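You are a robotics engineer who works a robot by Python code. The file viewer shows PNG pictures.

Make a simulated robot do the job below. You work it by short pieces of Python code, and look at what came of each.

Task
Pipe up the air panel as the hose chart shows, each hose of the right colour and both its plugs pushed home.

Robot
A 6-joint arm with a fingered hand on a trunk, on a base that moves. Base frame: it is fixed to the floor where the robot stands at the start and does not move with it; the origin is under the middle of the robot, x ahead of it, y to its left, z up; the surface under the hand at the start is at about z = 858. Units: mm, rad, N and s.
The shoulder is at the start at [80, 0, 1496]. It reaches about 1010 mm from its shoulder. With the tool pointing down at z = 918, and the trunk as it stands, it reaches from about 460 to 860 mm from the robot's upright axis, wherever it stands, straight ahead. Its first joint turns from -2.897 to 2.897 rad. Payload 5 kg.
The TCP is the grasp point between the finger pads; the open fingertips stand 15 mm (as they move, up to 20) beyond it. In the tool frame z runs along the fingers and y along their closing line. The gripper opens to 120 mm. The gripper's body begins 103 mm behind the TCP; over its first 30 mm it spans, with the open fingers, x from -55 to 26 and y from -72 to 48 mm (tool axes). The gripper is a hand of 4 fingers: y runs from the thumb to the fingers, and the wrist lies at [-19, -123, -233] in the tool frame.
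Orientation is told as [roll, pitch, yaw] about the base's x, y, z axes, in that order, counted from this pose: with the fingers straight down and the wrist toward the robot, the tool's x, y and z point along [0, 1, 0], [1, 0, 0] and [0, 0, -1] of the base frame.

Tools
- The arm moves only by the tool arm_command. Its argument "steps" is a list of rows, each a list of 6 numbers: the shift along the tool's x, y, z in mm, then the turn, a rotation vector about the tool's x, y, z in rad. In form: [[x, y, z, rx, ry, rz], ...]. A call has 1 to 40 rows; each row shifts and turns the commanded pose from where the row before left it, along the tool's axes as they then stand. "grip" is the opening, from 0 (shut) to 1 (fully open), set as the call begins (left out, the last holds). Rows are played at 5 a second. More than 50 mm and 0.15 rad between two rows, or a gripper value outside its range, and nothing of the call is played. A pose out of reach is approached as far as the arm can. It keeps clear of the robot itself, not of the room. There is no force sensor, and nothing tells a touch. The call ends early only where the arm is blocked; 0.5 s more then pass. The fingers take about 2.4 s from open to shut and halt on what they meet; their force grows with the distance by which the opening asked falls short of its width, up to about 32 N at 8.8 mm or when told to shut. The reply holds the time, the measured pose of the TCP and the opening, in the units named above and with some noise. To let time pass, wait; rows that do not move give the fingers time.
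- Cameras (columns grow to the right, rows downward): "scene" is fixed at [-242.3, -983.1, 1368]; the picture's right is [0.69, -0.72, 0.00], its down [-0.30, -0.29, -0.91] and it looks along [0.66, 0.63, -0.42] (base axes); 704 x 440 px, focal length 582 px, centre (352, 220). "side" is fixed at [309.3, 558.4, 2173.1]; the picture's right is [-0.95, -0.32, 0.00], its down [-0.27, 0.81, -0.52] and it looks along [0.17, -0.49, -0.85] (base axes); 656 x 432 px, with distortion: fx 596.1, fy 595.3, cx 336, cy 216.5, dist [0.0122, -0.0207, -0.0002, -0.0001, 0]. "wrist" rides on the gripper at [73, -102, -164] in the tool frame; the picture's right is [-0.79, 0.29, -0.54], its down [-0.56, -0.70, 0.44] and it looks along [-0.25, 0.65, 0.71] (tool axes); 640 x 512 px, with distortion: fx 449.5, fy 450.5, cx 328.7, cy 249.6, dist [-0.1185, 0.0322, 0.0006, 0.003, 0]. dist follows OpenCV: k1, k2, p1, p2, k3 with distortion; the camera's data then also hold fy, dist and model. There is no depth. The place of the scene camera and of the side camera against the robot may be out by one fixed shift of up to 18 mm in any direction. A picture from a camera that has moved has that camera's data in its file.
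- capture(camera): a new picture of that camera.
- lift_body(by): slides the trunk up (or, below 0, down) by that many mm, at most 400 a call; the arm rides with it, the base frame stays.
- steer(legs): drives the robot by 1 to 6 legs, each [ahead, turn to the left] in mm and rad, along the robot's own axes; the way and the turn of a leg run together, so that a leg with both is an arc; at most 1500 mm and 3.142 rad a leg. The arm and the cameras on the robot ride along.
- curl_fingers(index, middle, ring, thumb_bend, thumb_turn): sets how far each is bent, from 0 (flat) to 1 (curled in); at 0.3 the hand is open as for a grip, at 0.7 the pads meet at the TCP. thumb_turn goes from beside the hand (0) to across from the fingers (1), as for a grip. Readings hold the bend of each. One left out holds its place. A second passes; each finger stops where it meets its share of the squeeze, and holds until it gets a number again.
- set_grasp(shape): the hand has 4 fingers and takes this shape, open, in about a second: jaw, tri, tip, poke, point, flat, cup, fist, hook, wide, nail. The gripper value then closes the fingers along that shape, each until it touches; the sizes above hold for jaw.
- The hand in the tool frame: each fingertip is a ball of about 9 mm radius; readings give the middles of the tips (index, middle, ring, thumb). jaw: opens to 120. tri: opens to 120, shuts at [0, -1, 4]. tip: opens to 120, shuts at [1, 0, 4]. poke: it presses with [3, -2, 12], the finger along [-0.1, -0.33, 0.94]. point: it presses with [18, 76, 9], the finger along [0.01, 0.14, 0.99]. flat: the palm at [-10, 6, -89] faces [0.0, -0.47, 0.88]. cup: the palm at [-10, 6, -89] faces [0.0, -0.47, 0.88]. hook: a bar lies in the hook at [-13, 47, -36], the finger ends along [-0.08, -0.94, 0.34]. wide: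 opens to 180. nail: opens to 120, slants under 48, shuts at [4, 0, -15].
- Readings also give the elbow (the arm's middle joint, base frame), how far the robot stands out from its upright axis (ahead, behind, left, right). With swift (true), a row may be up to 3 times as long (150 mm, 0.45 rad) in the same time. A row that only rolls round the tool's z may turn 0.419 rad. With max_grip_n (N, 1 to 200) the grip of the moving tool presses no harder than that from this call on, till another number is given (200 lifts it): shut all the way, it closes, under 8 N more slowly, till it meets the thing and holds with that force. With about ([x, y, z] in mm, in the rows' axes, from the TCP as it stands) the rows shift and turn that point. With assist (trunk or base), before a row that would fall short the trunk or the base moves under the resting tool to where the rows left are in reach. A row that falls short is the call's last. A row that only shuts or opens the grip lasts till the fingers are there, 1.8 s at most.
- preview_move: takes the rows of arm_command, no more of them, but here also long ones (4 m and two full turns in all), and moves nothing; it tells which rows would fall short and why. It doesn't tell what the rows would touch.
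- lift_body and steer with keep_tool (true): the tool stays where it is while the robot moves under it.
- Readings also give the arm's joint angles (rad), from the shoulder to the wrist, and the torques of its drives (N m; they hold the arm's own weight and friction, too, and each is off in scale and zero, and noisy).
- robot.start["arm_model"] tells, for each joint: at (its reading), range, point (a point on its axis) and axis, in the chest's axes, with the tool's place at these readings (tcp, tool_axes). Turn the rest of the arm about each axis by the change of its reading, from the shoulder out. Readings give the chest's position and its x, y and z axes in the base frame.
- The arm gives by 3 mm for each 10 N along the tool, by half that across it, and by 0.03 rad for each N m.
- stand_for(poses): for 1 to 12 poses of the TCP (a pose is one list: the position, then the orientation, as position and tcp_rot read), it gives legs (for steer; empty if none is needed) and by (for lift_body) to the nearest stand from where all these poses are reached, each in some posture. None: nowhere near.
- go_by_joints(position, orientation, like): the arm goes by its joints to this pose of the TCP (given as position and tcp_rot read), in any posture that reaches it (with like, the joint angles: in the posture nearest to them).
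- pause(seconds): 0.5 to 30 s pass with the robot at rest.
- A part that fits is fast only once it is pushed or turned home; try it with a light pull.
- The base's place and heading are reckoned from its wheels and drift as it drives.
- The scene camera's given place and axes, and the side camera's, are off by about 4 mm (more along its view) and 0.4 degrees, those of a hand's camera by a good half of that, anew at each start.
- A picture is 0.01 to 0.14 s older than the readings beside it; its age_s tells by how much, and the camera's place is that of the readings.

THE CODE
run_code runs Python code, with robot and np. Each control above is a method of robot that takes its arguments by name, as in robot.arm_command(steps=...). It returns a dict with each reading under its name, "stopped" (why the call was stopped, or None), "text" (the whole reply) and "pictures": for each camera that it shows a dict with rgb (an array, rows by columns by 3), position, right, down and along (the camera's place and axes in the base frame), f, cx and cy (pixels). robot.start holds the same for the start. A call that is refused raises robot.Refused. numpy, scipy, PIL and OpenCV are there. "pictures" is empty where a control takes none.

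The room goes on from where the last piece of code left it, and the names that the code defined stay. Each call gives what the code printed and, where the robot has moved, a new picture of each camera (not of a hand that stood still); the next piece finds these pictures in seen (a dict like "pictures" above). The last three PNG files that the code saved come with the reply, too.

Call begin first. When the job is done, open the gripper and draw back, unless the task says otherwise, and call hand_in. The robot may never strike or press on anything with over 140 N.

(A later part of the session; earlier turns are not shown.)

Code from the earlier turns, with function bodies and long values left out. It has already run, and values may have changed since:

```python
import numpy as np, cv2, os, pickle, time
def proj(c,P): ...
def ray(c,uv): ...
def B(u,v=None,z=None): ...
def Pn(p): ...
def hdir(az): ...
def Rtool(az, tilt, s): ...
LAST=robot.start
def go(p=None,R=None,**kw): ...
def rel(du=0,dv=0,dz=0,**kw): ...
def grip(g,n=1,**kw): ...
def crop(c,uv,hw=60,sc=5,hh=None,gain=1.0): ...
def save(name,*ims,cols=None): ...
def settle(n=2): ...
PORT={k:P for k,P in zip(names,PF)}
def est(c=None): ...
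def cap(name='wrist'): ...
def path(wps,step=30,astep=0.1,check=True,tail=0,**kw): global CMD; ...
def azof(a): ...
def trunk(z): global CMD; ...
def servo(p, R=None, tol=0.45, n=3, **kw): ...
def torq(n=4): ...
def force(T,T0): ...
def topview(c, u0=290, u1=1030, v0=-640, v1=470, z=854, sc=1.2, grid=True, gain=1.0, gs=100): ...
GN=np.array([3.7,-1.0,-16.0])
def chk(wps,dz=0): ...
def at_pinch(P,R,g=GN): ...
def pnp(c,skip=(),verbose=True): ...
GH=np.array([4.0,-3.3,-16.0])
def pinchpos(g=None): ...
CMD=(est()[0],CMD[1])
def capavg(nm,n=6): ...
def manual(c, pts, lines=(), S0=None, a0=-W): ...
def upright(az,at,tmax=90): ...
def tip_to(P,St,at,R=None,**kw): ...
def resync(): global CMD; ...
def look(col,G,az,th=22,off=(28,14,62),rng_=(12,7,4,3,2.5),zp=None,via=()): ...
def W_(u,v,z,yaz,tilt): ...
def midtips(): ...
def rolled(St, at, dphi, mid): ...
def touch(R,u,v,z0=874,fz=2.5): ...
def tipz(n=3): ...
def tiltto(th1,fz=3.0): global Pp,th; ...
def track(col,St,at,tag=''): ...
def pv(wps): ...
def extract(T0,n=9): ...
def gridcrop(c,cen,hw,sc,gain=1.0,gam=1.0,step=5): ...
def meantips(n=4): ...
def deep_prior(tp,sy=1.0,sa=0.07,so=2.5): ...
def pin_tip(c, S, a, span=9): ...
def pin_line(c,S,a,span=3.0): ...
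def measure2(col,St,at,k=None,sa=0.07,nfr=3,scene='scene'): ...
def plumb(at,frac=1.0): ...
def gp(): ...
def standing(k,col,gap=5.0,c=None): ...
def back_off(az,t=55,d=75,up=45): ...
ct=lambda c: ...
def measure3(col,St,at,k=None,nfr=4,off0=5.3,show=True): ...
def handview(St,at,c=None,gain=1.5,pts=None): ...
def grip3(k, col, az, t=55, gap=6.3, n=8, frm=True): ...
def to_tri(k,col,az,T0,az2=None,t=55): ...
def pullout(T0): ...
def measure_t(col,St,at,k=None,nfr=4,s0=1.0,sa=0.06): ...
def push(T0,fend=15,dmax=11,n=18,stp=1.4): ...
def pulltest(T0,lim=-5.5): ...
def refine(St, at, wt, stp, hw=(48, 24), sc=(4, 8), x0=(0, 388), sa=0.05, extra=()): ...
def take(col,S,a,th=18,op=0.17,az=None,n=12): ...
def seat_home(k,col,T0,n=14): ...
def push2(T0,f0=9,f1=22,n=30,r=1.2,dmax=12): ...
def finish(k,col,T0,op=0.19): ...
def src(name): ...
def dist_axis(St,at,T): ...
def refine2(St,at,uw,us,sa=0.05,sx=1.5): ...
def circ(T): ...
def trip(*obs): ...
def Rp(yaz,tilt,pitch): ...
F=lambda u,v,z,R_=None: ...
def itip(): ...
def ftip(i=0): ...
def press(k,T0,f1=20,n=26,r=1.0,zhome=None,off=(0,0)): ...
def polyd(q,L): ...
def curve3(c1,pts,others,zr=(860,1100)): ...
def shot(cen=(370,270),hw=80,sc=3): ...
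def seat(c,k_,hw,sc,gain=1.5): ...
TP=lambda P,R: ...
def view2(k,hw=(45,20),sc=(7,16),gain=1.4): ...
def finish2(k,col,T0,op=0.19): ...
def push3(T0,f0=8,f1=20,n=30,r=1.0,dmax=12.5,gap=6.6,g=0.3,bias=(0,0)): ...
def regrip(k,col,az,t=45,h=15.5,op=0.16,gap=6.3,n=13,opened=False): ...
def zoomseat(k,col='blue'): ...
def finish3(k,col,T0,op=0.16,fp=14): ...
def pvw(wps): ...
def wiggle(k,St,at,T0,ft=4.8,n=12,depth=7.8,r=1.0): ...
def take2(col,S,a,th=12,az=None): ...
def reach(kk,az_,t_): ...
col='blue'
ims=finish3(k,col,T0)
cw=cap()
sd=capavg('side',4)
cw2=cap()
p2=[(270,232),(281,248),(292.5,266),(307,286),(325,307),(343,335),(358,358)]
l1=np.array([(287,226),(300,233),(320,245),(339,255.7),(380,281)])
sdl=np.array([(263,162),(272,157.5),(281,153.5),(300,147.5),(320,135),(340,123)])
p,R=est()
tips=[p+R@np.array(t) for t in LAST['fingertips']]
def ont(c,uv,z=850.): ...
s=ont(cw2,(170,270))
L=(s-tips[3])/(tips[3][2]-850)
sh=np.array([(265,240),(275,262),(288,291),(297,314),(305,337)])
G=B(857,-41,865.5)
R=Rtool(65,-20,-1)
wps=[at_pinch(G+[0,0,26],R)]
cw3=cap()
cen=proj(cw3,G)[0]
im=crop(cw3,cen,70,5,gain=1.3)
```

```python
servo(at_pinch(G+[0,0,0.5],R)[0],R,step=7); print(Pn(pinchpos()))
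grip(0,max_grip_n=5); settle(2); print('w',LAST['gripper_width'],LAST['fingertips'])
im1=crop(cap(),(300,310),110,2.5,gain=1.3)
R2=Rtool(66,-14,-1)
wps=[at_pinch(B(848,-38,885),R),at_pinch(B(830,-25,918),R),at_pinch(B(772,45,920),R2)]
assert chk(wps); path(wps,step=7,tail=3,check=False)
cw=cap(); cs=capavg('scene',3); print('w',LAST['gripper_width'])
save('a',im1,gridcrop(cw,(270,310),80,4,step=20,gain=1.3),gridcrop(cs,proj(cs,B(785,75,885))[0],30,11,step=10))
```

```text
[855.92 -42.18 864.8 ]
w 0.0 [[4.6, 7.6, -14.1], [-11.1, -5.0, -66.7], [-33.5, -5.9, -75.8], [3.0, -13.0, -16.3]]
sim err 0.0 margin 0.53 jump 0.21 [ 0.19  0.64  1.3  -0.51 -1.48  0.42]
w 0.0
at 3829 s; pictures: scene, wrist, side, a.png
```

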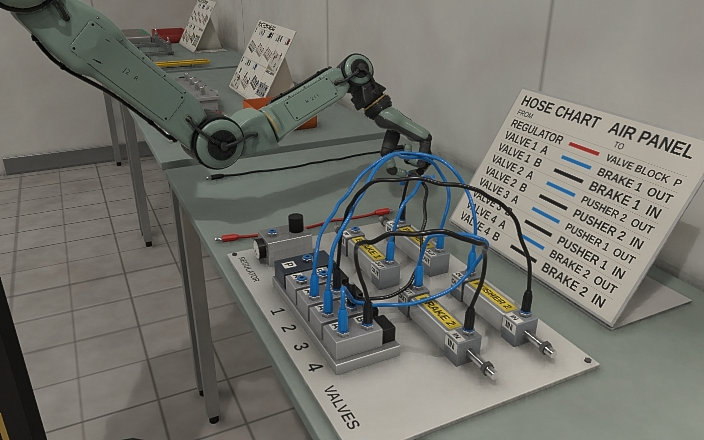

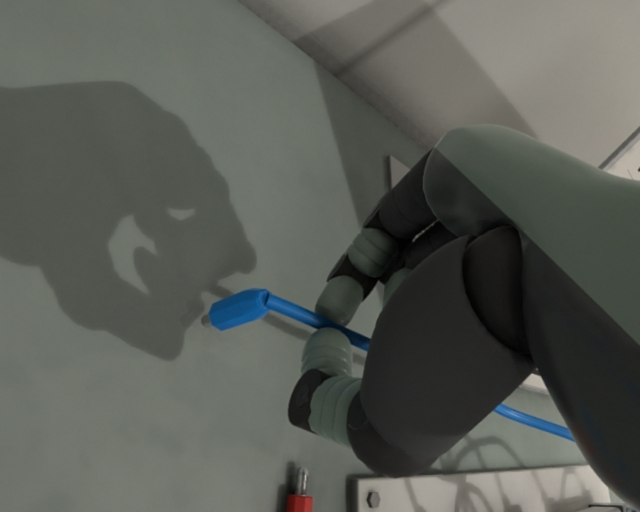

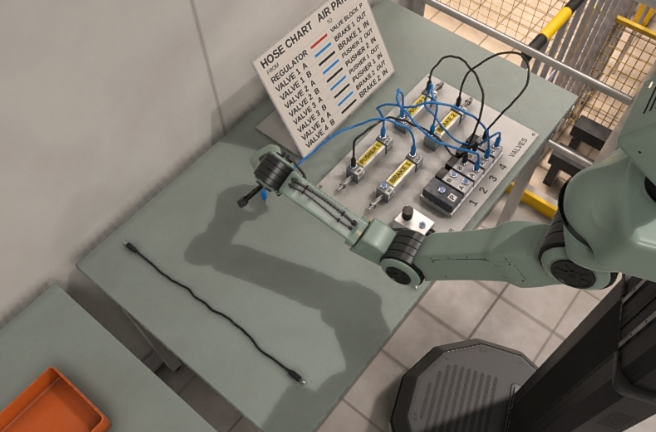

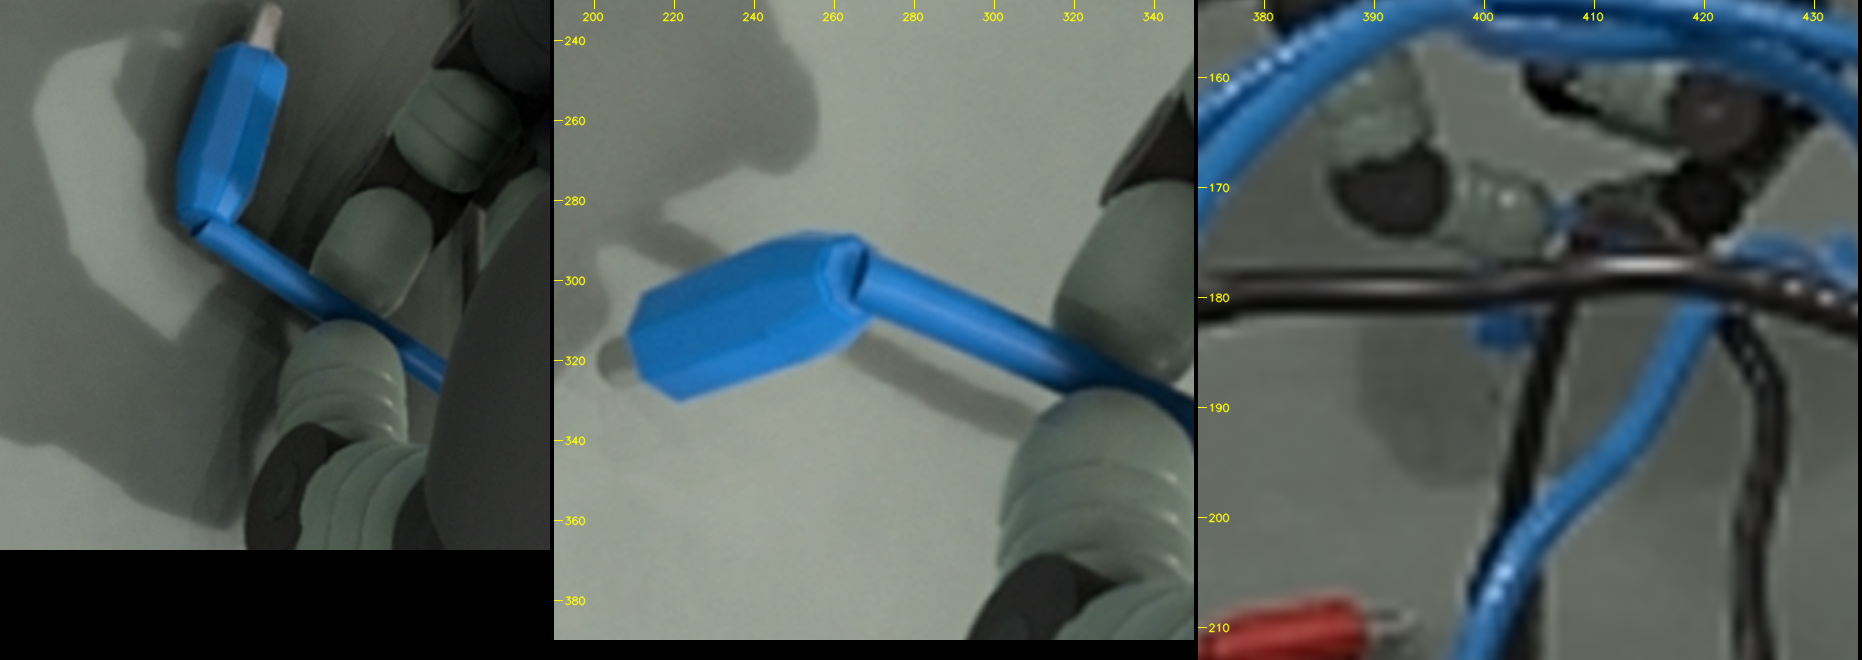

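```python
cw['est']=est()
_,_,S,a=manual(cw,[(cw,-32,(263.5,298)),(cw,0,(221,317)),(cw,15.2,(204,321.5)),(cs,0,(402,184.5))],S0=B(785,70,885))
tip=S+a*15.2; jt=S-a*32; print('tip',Pn(tip),'joint',Pn(jt),'pinch',Pn(pinchpos()))
P0=pinchpos()+[0,0,851-tip[2]]; d=hdir(68); hj=P0[2]-(851+47)
wps=[at_pinch(P0+[0,0,-2],R2)]
for th_ in (15,30,45,60,75,86):
    t=np.radians(th_); q=P0-d*47*np.sin(t)+[0,0,47*(np.cos(t)-1)-3]; q[2]=max(q[2],865); wps.append(at_pinch(q,R2))
print([Pn(w[0]+w[1]@GN).round() for w in wps])
path(wps[:4],step=4,check=False,tail=1); im1=crop(cap(),(250,290),130,2,gain=1.3)
path(wps[4:],step=4,check=False,tail=2); im2=crop(cap(),(250,290),130,2,gain=1.3)
grip(0.18,max_grip_n=200); settle(1); resync(); rel(0,5,40,step=10,check=False,tail=1)
c=cap(); save('a',im1,im2,topview(c,720,850,-20,120,z=856.5,sc=4,gs=20))
```

```text
res [ 0.   0.4  0.  -1.4  0.1  0.9 -0.9  0.4]
manual S [43.57 -8.92 14.58] phi 78.4 yaw 0.2 grip 37.1 off [31.84 -7.37 -6.52] w 0.0
tip [778.46  75.56 865.19] joint [778.94  77.37 912.35] pinch [772.99  44.3  919.64]
[array([773.,  44., 903.]), array([768.,  33., 901.]), array([764.,  23., 896.]), array([761.,  13., 889.]), array([758.,   7., 879.]), array([756.,   2., 868.]), array([755.,   1., 865.])]
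at 3839 s; pictures: scene, wrist, side, a.png
```

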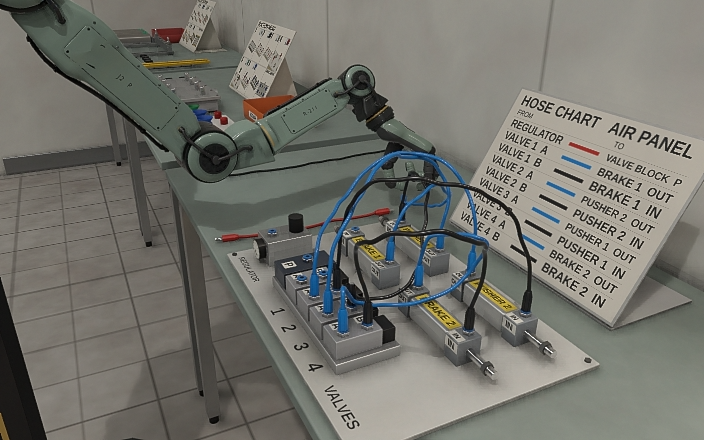

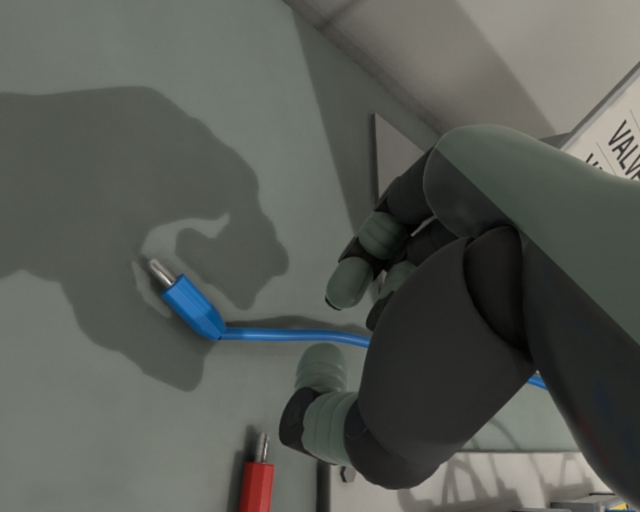

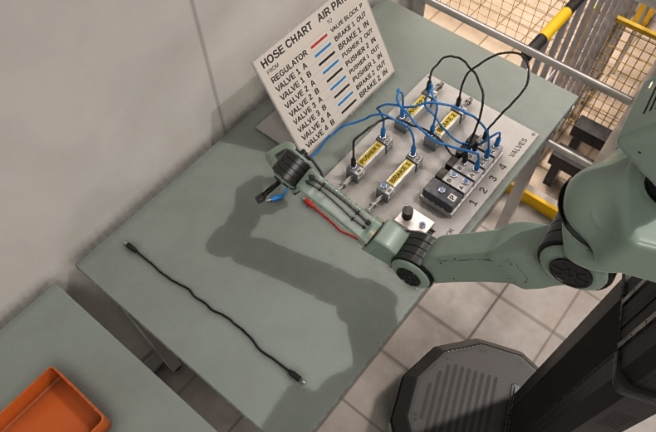

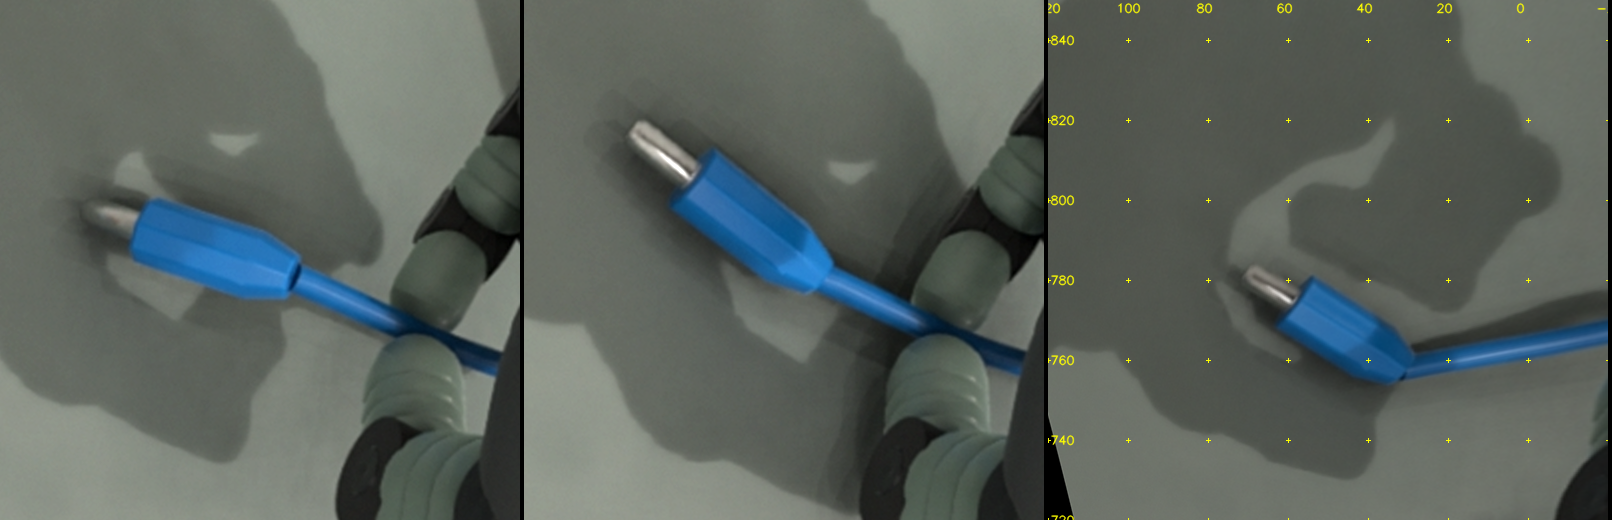

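```python
trunk(1385)
G=B(774,58,856.5)-hdir(58)*13
S,a,im,c=look(col,G,58,th=20)
St,at,ims=take2(col,S,a,th=20); save('a',im,*ims); print('elbow',Pn(np.array(LAST['elbow'])))
```

```text
sim err 0.0 margin 0.63 jump 0.10 [ 0.35  0.41  1.36 -0.1  -1.06  0.7 ]
plug [773.78  58.65 856.58] 58.1 72 72 0.22
down: pinch-plug [0.15 0.59 3.77] F [-0.45  0.05  5.32]
w 8.7 F [ 0.19 -0.13  2.52]
Traceback (most recent call last):
  File "code396", line 4, in <module>
    St,at,ims=take2(col,S,a,th=20); save('a',im,*ims); print('elbow',Pn(np.array(LAST['elbow'])))
              ~~~~~^^^^^^^^^^^^^^^
  File "code292", line 3, in take2
    St,at=rolled(np.array([18.5,-2.7,-9.0]),np.array([1,-0.035,0.]),th-2,midtips()); St,at,im2=track(col,St,at); return St,at,ims+[im2]
                                                                         ~~~~~~~^^
TypeError: 'list' object is not callable
at 3860 s; pictures: scene, wrist, side
```

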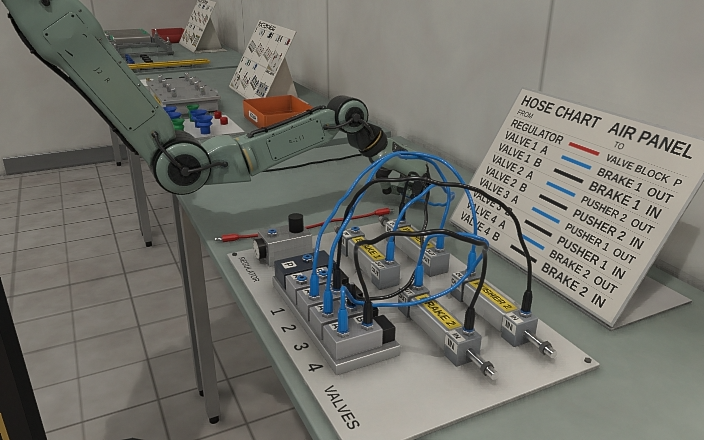

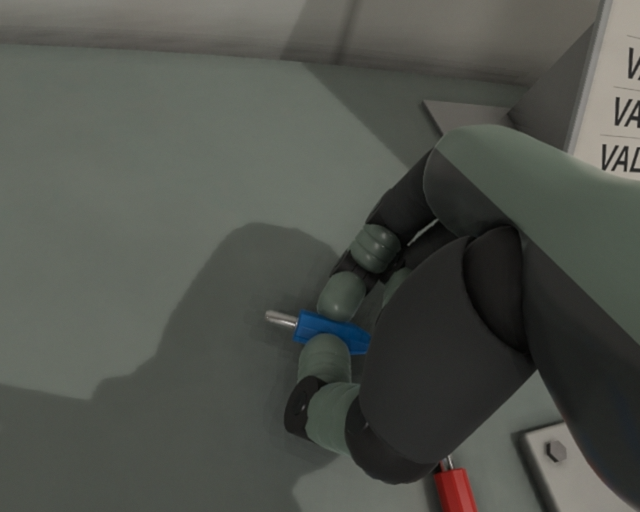

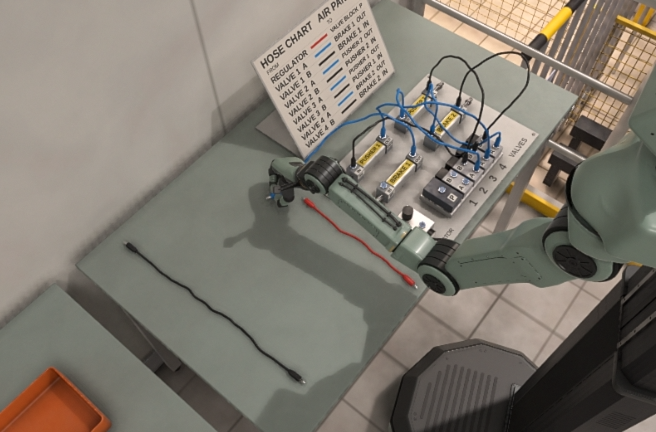

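```python
import glob,re
names=set()
for fn in glob.glob('lib*.py'):
    names|=set(re.findall(r'^def (\w+)',open(fn).read(),re.M))
bad=[n for n in names if n in globals() and not callable(globals()[n])]; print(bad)
for n in bad:
    print(src(n)[1]); 
    if n=='tips': exec(src(n)[1],globals())
St,at=rolled(np.array([18.5,-2.7,-9.0]),np.array([1,-0.035,0.]),18,midtips()); St,at,im=track(col,St,at); save('a',im)
```

```text
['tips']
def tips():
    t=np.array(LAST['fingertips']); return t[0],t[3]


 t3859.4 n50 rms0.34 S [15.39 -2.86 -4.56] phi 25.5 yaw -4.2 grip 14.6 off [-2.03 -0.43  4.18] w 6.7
at 3860 s; pictures: a.png
```

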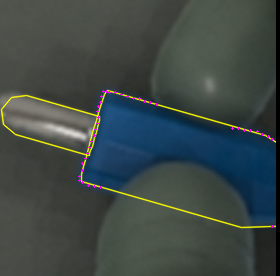

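```python
R=Rtool(64,24,-1)
wps=[at_pinch(B(800,30,885),R),at_pinch(B(828,12,878),R),at_pinch(B(828,12,866),R)]
assert chk(wps); path(wps,step=8,astep=0.06,tail=1)
T0=torq(3)
for i in range(5):
    rel(dz=-1.3,check=False); f=force(torq(2),T0)
    if f[2]>2.5: break
print(Pn(pinchpos()),f)
grip(0.18,max_grip_n=200); settle(1); resync(); rel(dz=40,step=10,check=False,tail=1)
c=cap(); save('a',topview(c,760,900,-60,80,z=856.5,sc=4,gs=20))
path([at_pinch(B(640,60,1030),Rtool(80,0,-1))],step=25); trunk(1545)
def reach(kk,az_,t_):
    R_=Rtool(az_,t_,1); P_=PORT[kk]+[0,0,22]
    wps=[(B(500,-120,1060),Rtool(-80,20,1)),(P_+[0,0,90]-Rtool(min(az_,-30),25,1)@GH,Rtool(min(az_,-30),25,1)),(P_+[0,0,50]-Rtool(az_,45,1)@GH,Rtool(az_,45,1)),(P_+[0,0,25]-R_@GH,R_),(P_-[0,0,4]-R_@GH,R_)]
    s=pvw(wps); return 'ok' if s=='ok' else ('B' if 'body' in s else 'x')+s[4:6]
for kk,azs in (('REG',(10,-5,-20,-35)),('P',(0,-20,-35,-50)),('1A',(-15,-30,-45,-60))):
    for az_ in azs: print(kk,az_,[reach(kk,az_,t_) for t_ in (60,68,76,84)])
```

```text
sim err 0.0 margin 0.94 jump 0.10 [ 0.45  0.59  1.07  0.12 -0.91  0.46]
[826.21  11.12 863.99] [-0.25  0.82  2.87]
REG 10 ['x16', 'x16', 'x16', 'x16']
REG -5 ['ok', 'x16', 'x15', 'x15']
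REG -20 ['ok', 'x15', 'x14', 'x14']
REG -35 ['ok', 'ok', 'x13', 'x13']
P 0 ['x16', 'x16', 'x16', 'x16']
P -20 ['ok', 'x15', 'x14', 'x14']
P -35 ['ok', 'ok', 'x13', 'x14']
P -50 ['ok', 'ok', 'x13', 'x13']
1A -15 ['ok', 'x16', 'x15', 'x15']
1A -30 ['ok', 'x15', 'x14', 'x14']
1A -45 ['ok', 'ok', 'x13', 'x14']
1A -60 ['ok', 'ok', 'x14', 'x14']
at 3876 s; pictures: scene, wrist, side, a.png
```

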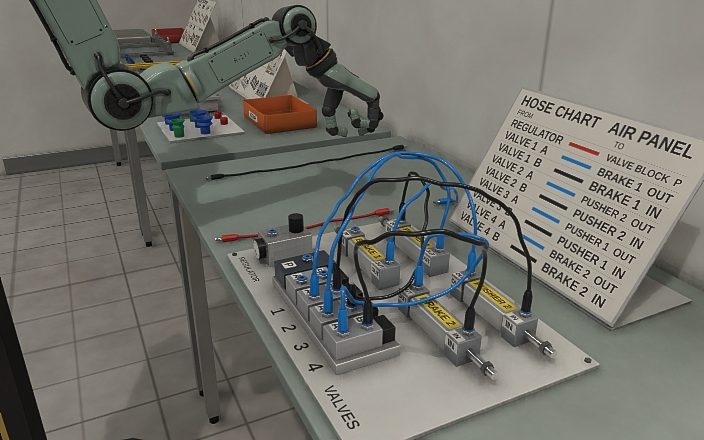

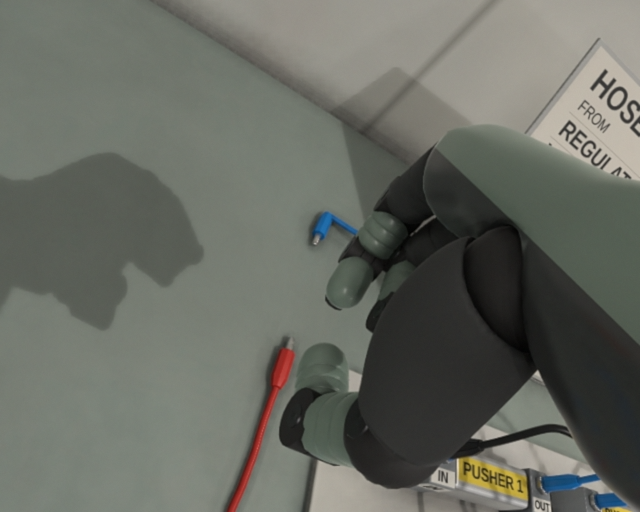

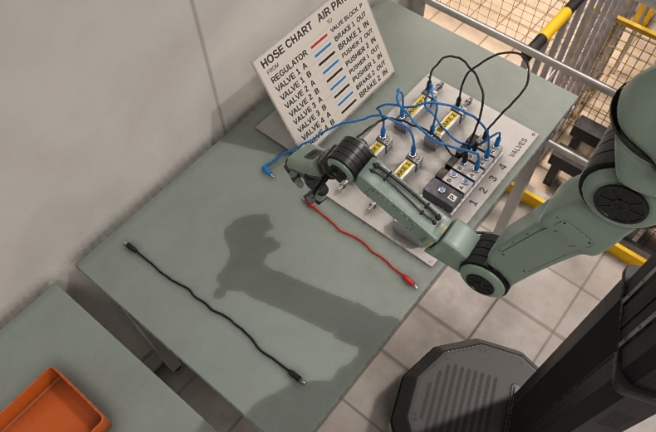

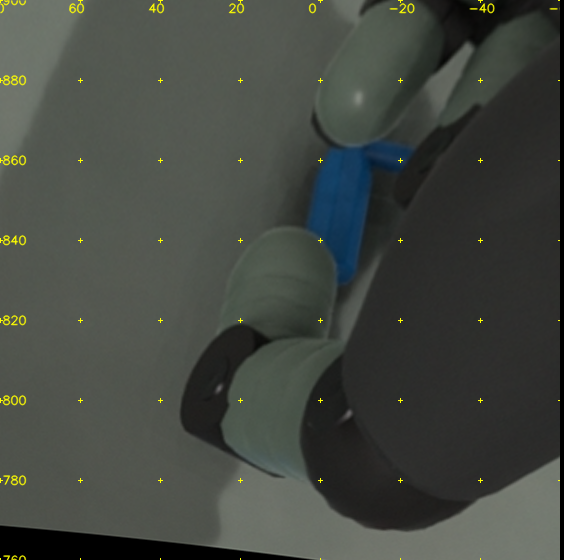

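```python
col='black'
sd=capavg('side',4); save('b',topview(sd,330,1010,-120,460,sc=1.4,gs=50))
wps=[at_pinch(B(540,250,1010),Rtool(120,5,-1)),at_pinch(B(470,390,980),Rtool(160,10,-1))]
print(chk(wps),pvw(wps)); path(wps,step=25,tail=2)
c=cap(); save('a',topview(c,350,520,300,460,z=856.5,sc=4,gs=20,gain=1.3))
```

```text
sim err 0.0 margin 0.63 jump 0.06 [-0.16  0.22  1.55  0.53 -1.38 -0.65]
True ok
at 3880 s; pictures: scene, wrist, side, b.png, a.png
```

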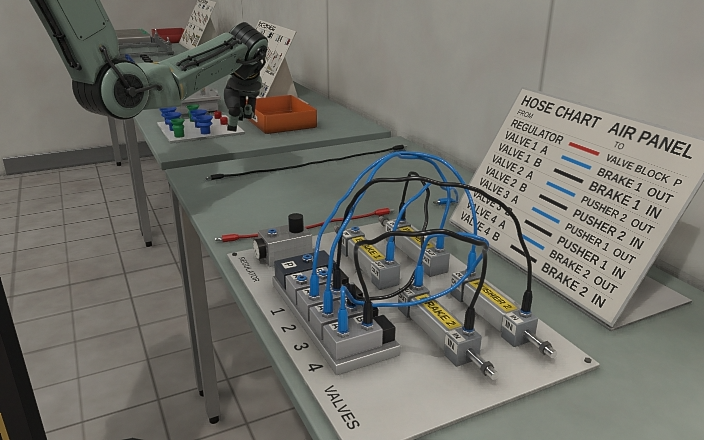

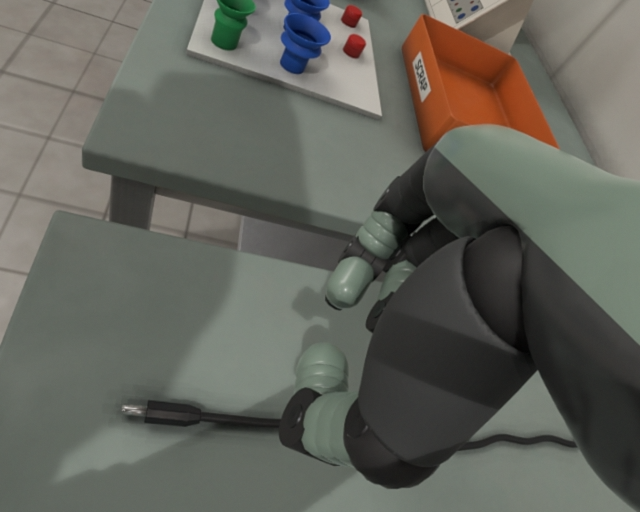

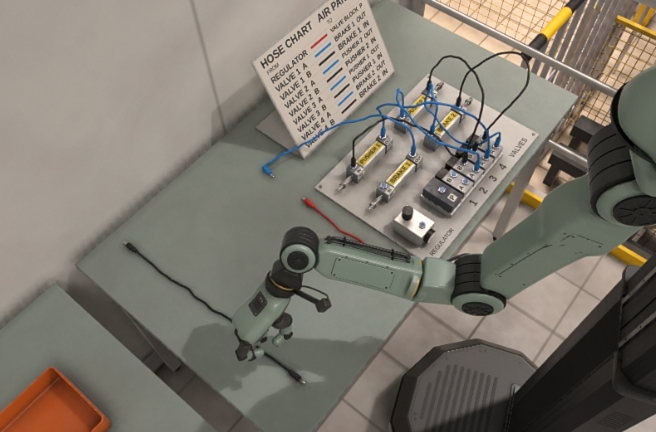

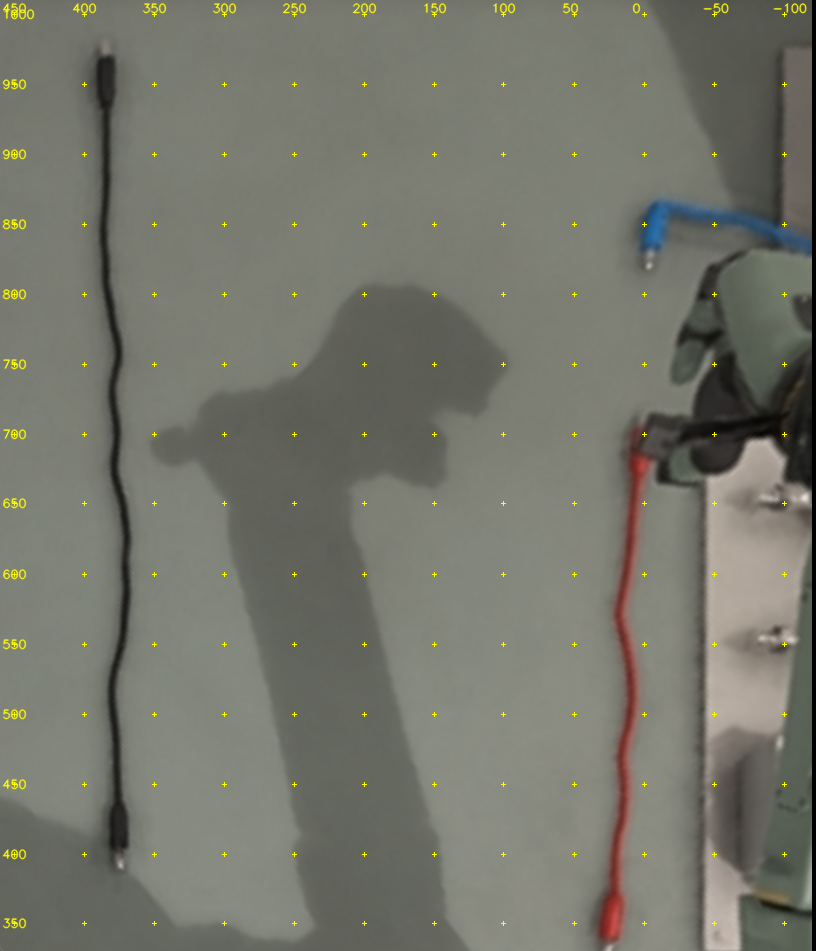

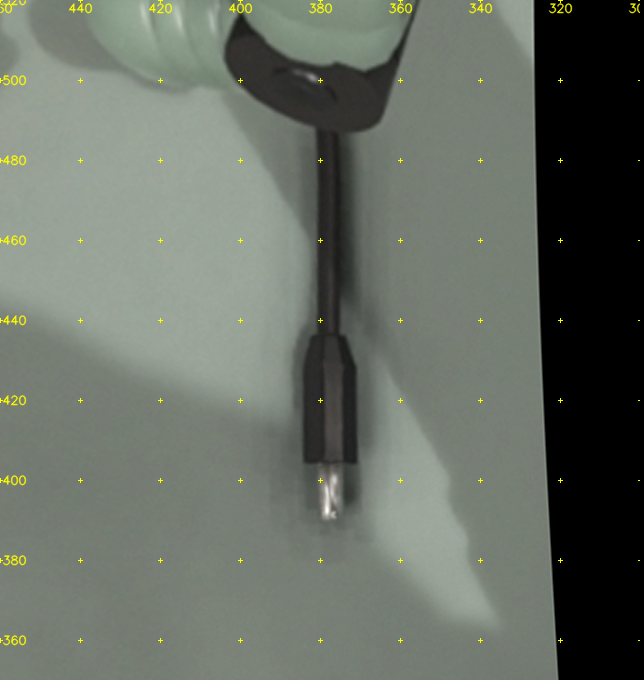

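```python
G=B(417,377.6,856.5)
S,a,im,c=look(col,G,180,th=18)
St,at,ims=take2(col,S,a,th=18); save('a',im,*ims)
```

```text
sim err 0.0 margin 0.40 jump 0.09 [-0.14  0.32  1.03  0.73 -1.34 -1.15]
plug [403.67 377.75 856.27] -179.1 71 71 0.47
down: pinch-plug [-0.22  0.71  3.51] F [-1.48 -0.7   6.92]
w 9.6 F [-0.23  0.31  4.83]
 t3898.7 n49 rms0.45 S [16.39 -1.81 -5.28] phi 11.6 yaw -1.5 grip 13.4 off [-1.62 -0.55  7.78] w 5.4
at 3899 s; pictures: scene, wrist, side, a.png
```

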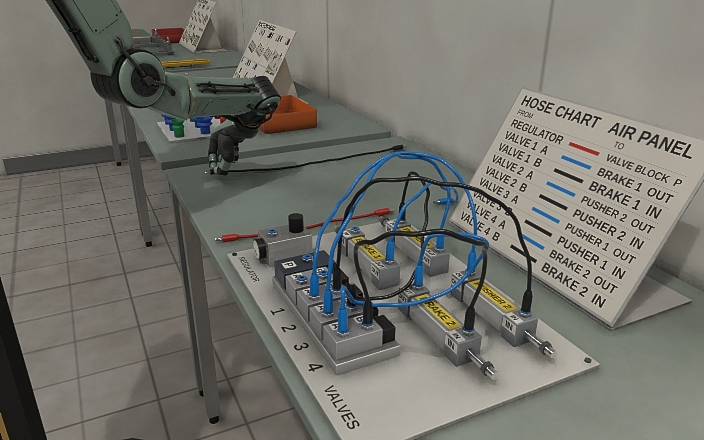

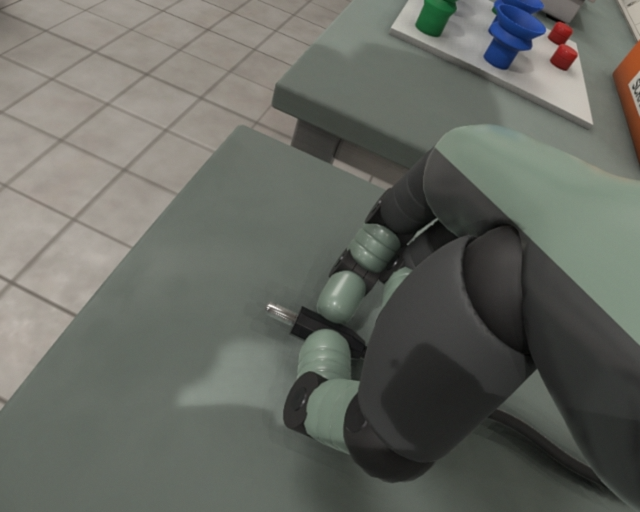

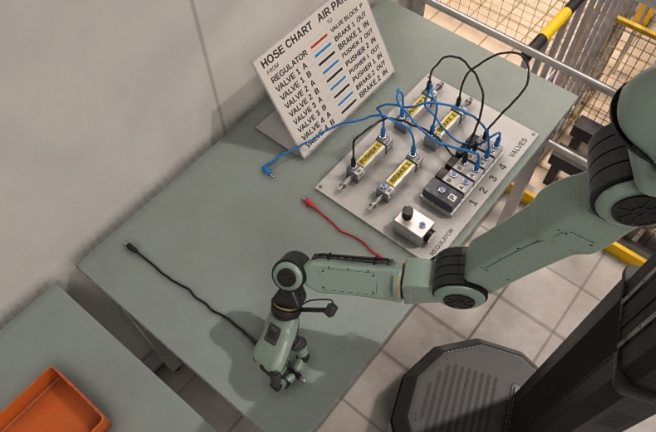

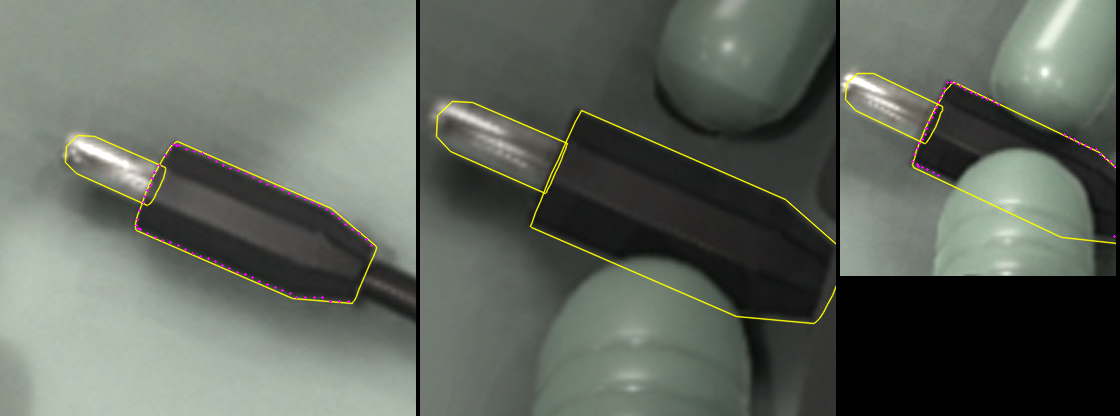

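```python
p=pinchpos(); go(CMD[0]+[0,0,864.5-p[2]],step=5,check=False,tail=1)
grip(0.18,max_grip_n=200); settle(1); resync(); rel(dz=22,step=10,check=False)
S,a,im,c=look(col,S-a*13,azof(a),th=14)
St,at,ims=take2(col,S,a,th=14); save('a',im,*ims)
```

```text
sim err 0.0 margin 0.52 jump 0.06 [-0.15  0.28  1.1   0.7  -1.31 -1.16]
plug [403.14 375.91 856.26] -177.7 74 74 0.45
down: pinch-plug [-0.52  0.21  3.82] F [-1.94  0.74  4.64]
w 9.0 F [ 0.05 -0.64  3.61]
 t3919.9 n52 rms0.58 S [17.27 -2.14 -7.1 ] phi 14.8 yaw -1.2 grip 15.0 off [-1.15 -0.02  4.34] w 6.3
at 3920 s; pictures: scene, wrist, side, a.png
```

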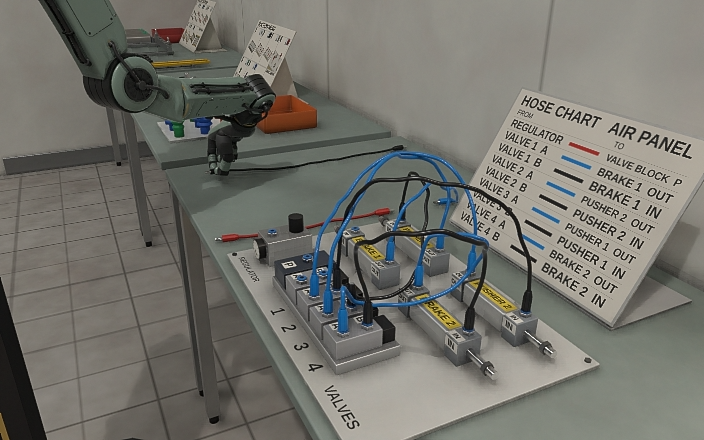

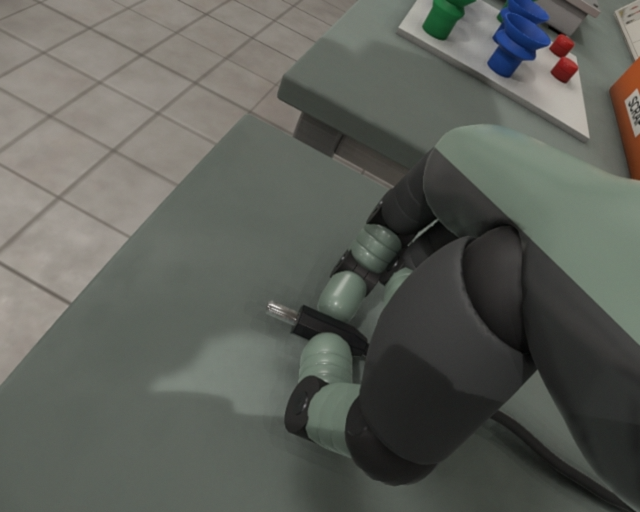

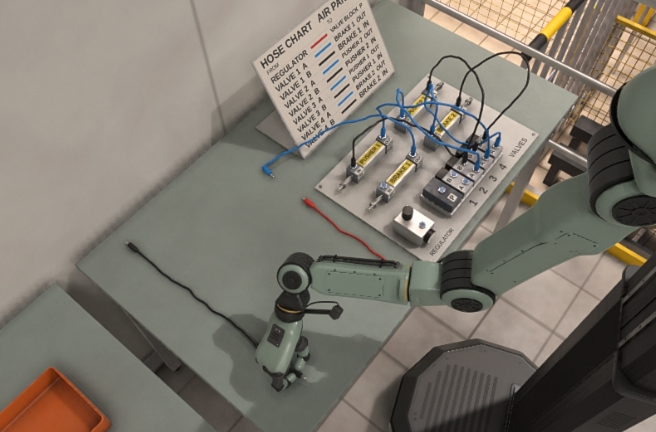

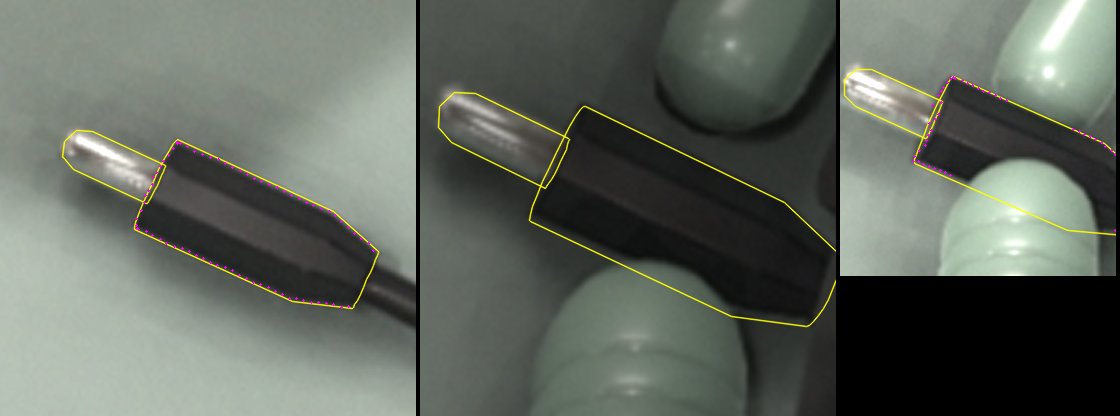

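```python
ims=[]
wl=[W_(415,330,925,85,-12),W_(445,255,965,50,-8),W_(475,160,985,20,5),W_(490,70,995,10,42),W_(515,-40,1000,4,68)]
print(chk(wl),pvw(wl))
for w in wl:
    path([w],step=16,astep=0.09,tail=1); St,at,im=track(col,St,at); ims.append(im)
    if LAST['gripper_width']<4: break
save('a',*ims)
```

```text
sim err 0.0 margin 0.51 jump 0.12 [-0.01 -0.13  1.71 -1.24 -1.2   0.1 ]
True ok
 t3921.7 n51 rms0.50 S [18.18 -2.67 -8.05] phi 8.6 yaw -2.4 grip 15.2 off [-0.76 -0.22  4.96] w 5.8
 t3924.6 n50 rms0.40 S [18.29 -2.39 -7.87] phi 3.5 yaw -2.4 grip 14.6 off [-0.41 -0.52  6.41] w 5.3
 t3926.3 n46 rms0.51 S [18.25 -2.3  -8.04] phi 0.5 yaw -2.2 grip 14.2 off [-0.08 -0.5   7.  ] w 5.3
 t3928.7 n48 rms0.61 S [18.21 -2.37 -8.7 ] phi -3.0 yaw -2.3 grip 13.8 off [ 0.36 -0.56  7.19] w 5.0
 t3931.2 n47 rms0.54 S [18.02 -2.42 -7.4 ] phi 0.8 yaw -2.2 grip 14.1 off [-0.13 -0.62  7.57] w 5.1
at 3931 s; pictures: scene, wrist, side, a.png
```

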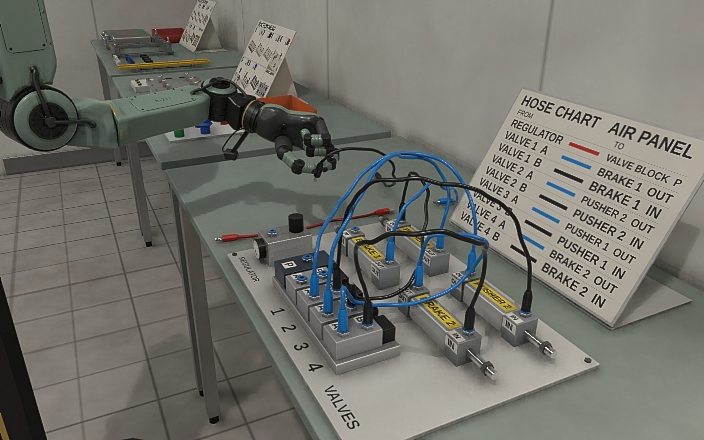

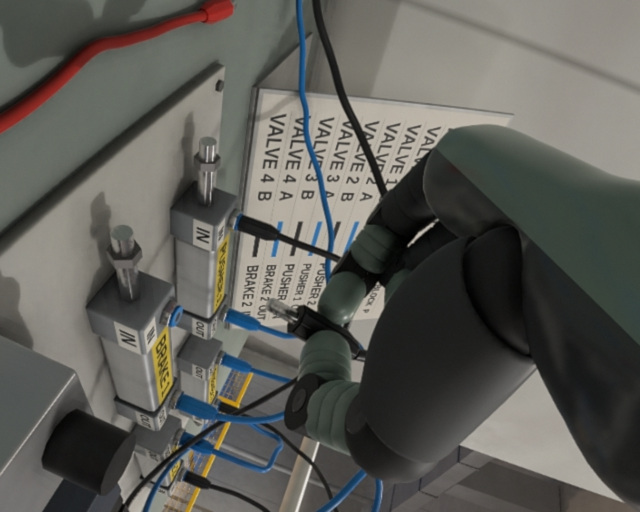

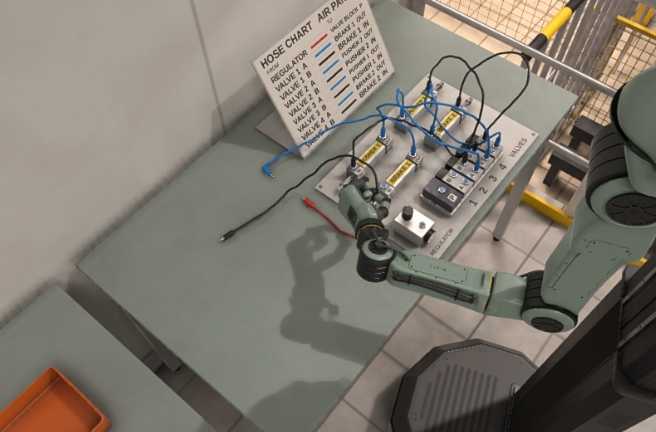

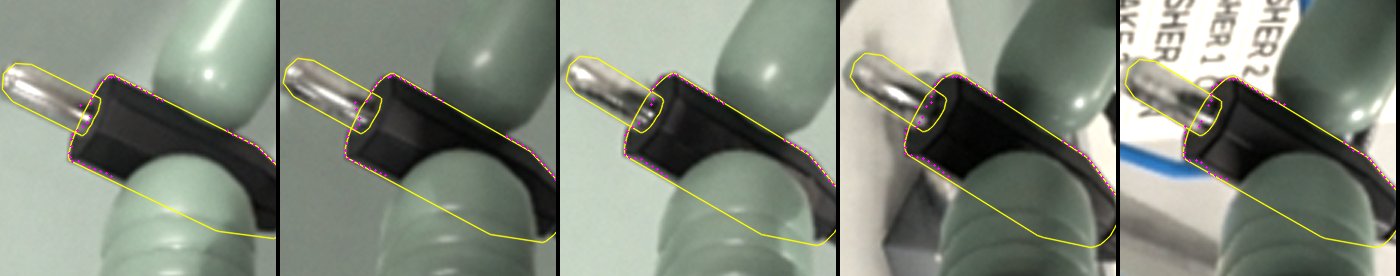

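```python
k='B1IN'; az=-90
R=upright(az,at,84)
wps=[TP(PORT[k]+[0,0,45],R)]
assert chk(wps); path(wps,step=15,astep=0.07,tail=1)
St,at,im0=track(col,St,at)
tip_to(PORT[k]+[0,0,13],St,at,step=10,tail=2)
cw=capavg('wrist',2); cs=capavg('scene',5)
save('a',gridcrop(cw,(295,322),45,8,step=10,gain=2.0,gam=0.75),gridcrop(cs,proj(cs,PORT[k]+[0,0,28])[0],20,18,step=5,gain=1.5,gam=0.8)); save('b',im0)
```

```text
sim err 0.0 margin 0.85 jump 0.11 [ 0.19 -0.01  1.34 -1.63 -1.08  0.33]
 t3933.3 n51 rms0.44 S [18.41 -2.73 -6.58] phi 4.2 yaw -3.0 grip 14.9 off [-0.58 -0.69  7.51] w 5.1
at 3935 s; pictures: scene, wrist, side, a.png, b.png
```

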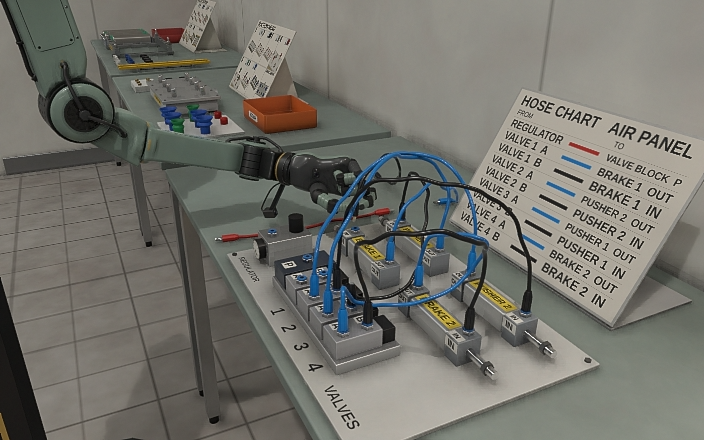

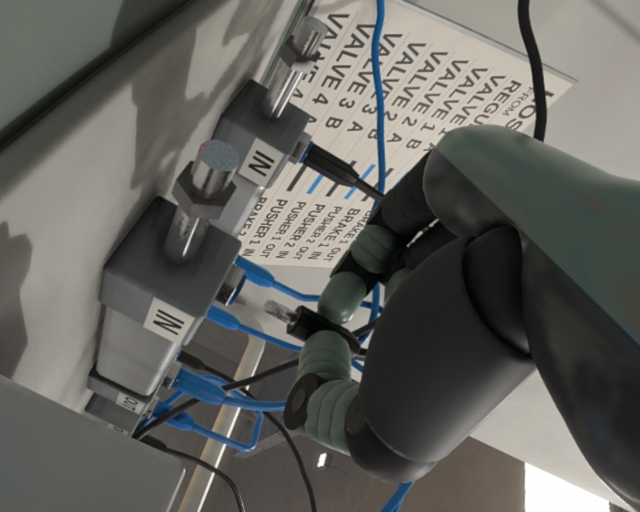

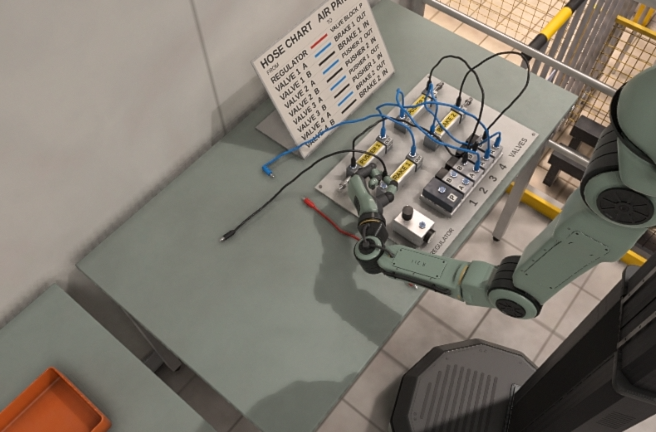

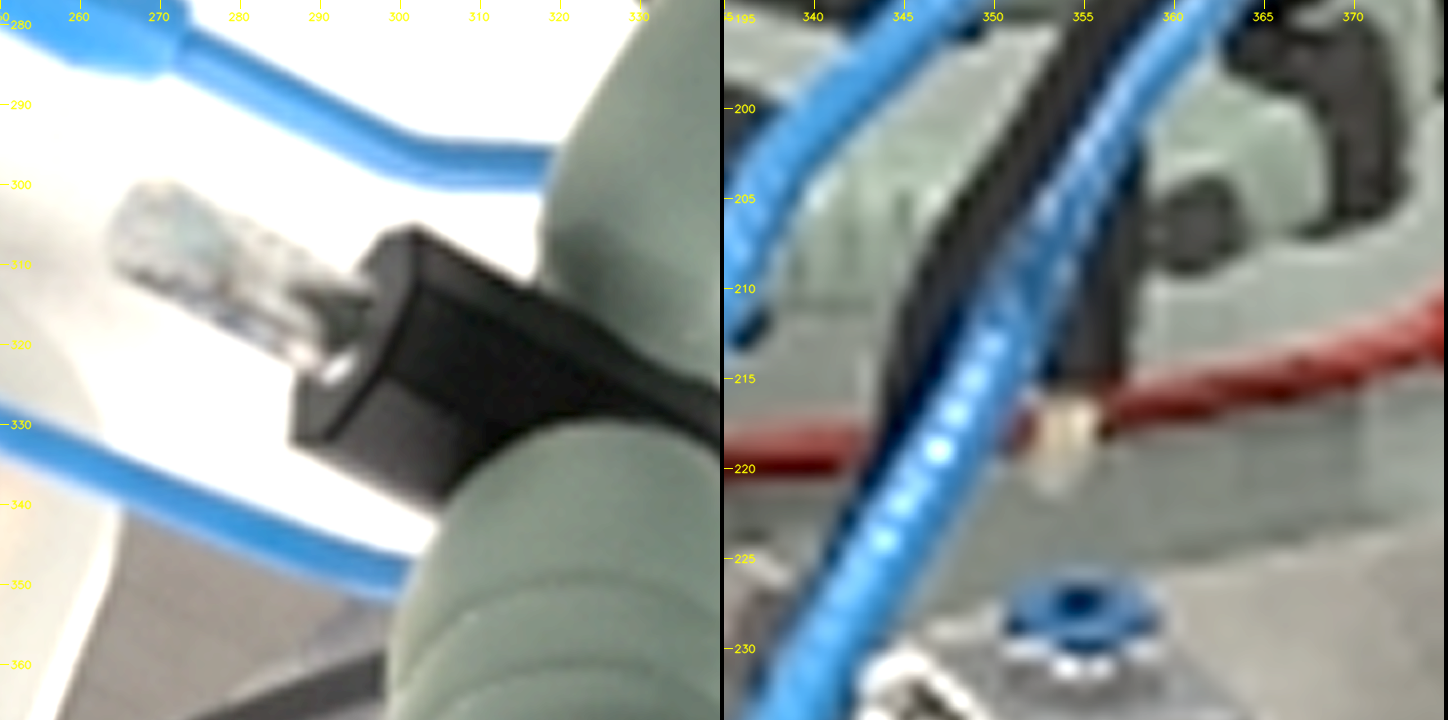

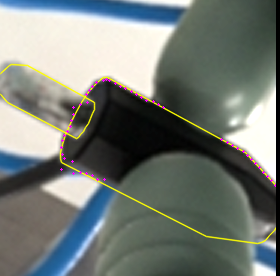

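```python
cwp=pnp(cw); p,_=cwp['est']
St,at,S,a=manual(cwp,[(cwp,15.2,(265,304.8)),(cs,15.2,(353.6,221.8)),(cwp,0,(294.3,318.7)),(cs,0,(354.0,214.7))],[(cwp,(330,336.3)),(cs,(354.7,203))],S0=p)
print('tip-port',Pn(S+a*14-PORT[k]),'axis',Pn(a))
tip_to(PORT[k]+[0,0,3.5],St,at,step=5,astep=0.04,tail=2,check=False)
save('a',*view2(k)); p,R=est(); print('cam',Pn(p+R@np.array([73,-102,-164.])))
```

```text
pnp: none
res [-1.  -0.7 -0.3 -0.1  0.9  0.7  0.1 -0.4  0.  -0.7]
manual S [18.41 -3.82 -8.42] phi 2.2 yaw -6.4 grip 14.7 off [-0.34 -0.91  6.2 ] w 5.1
tip-port [-2.15  2.71 13.74] axis [-0.07  0.07 -1.  ]
tip-port [ 1.68 -0.06  2.46] axis [-0.07  0.07 -1.  ]
cam [456.73  24.23 880.82]
at 3936 s; pictures: scene, wrist, side, a.png
```

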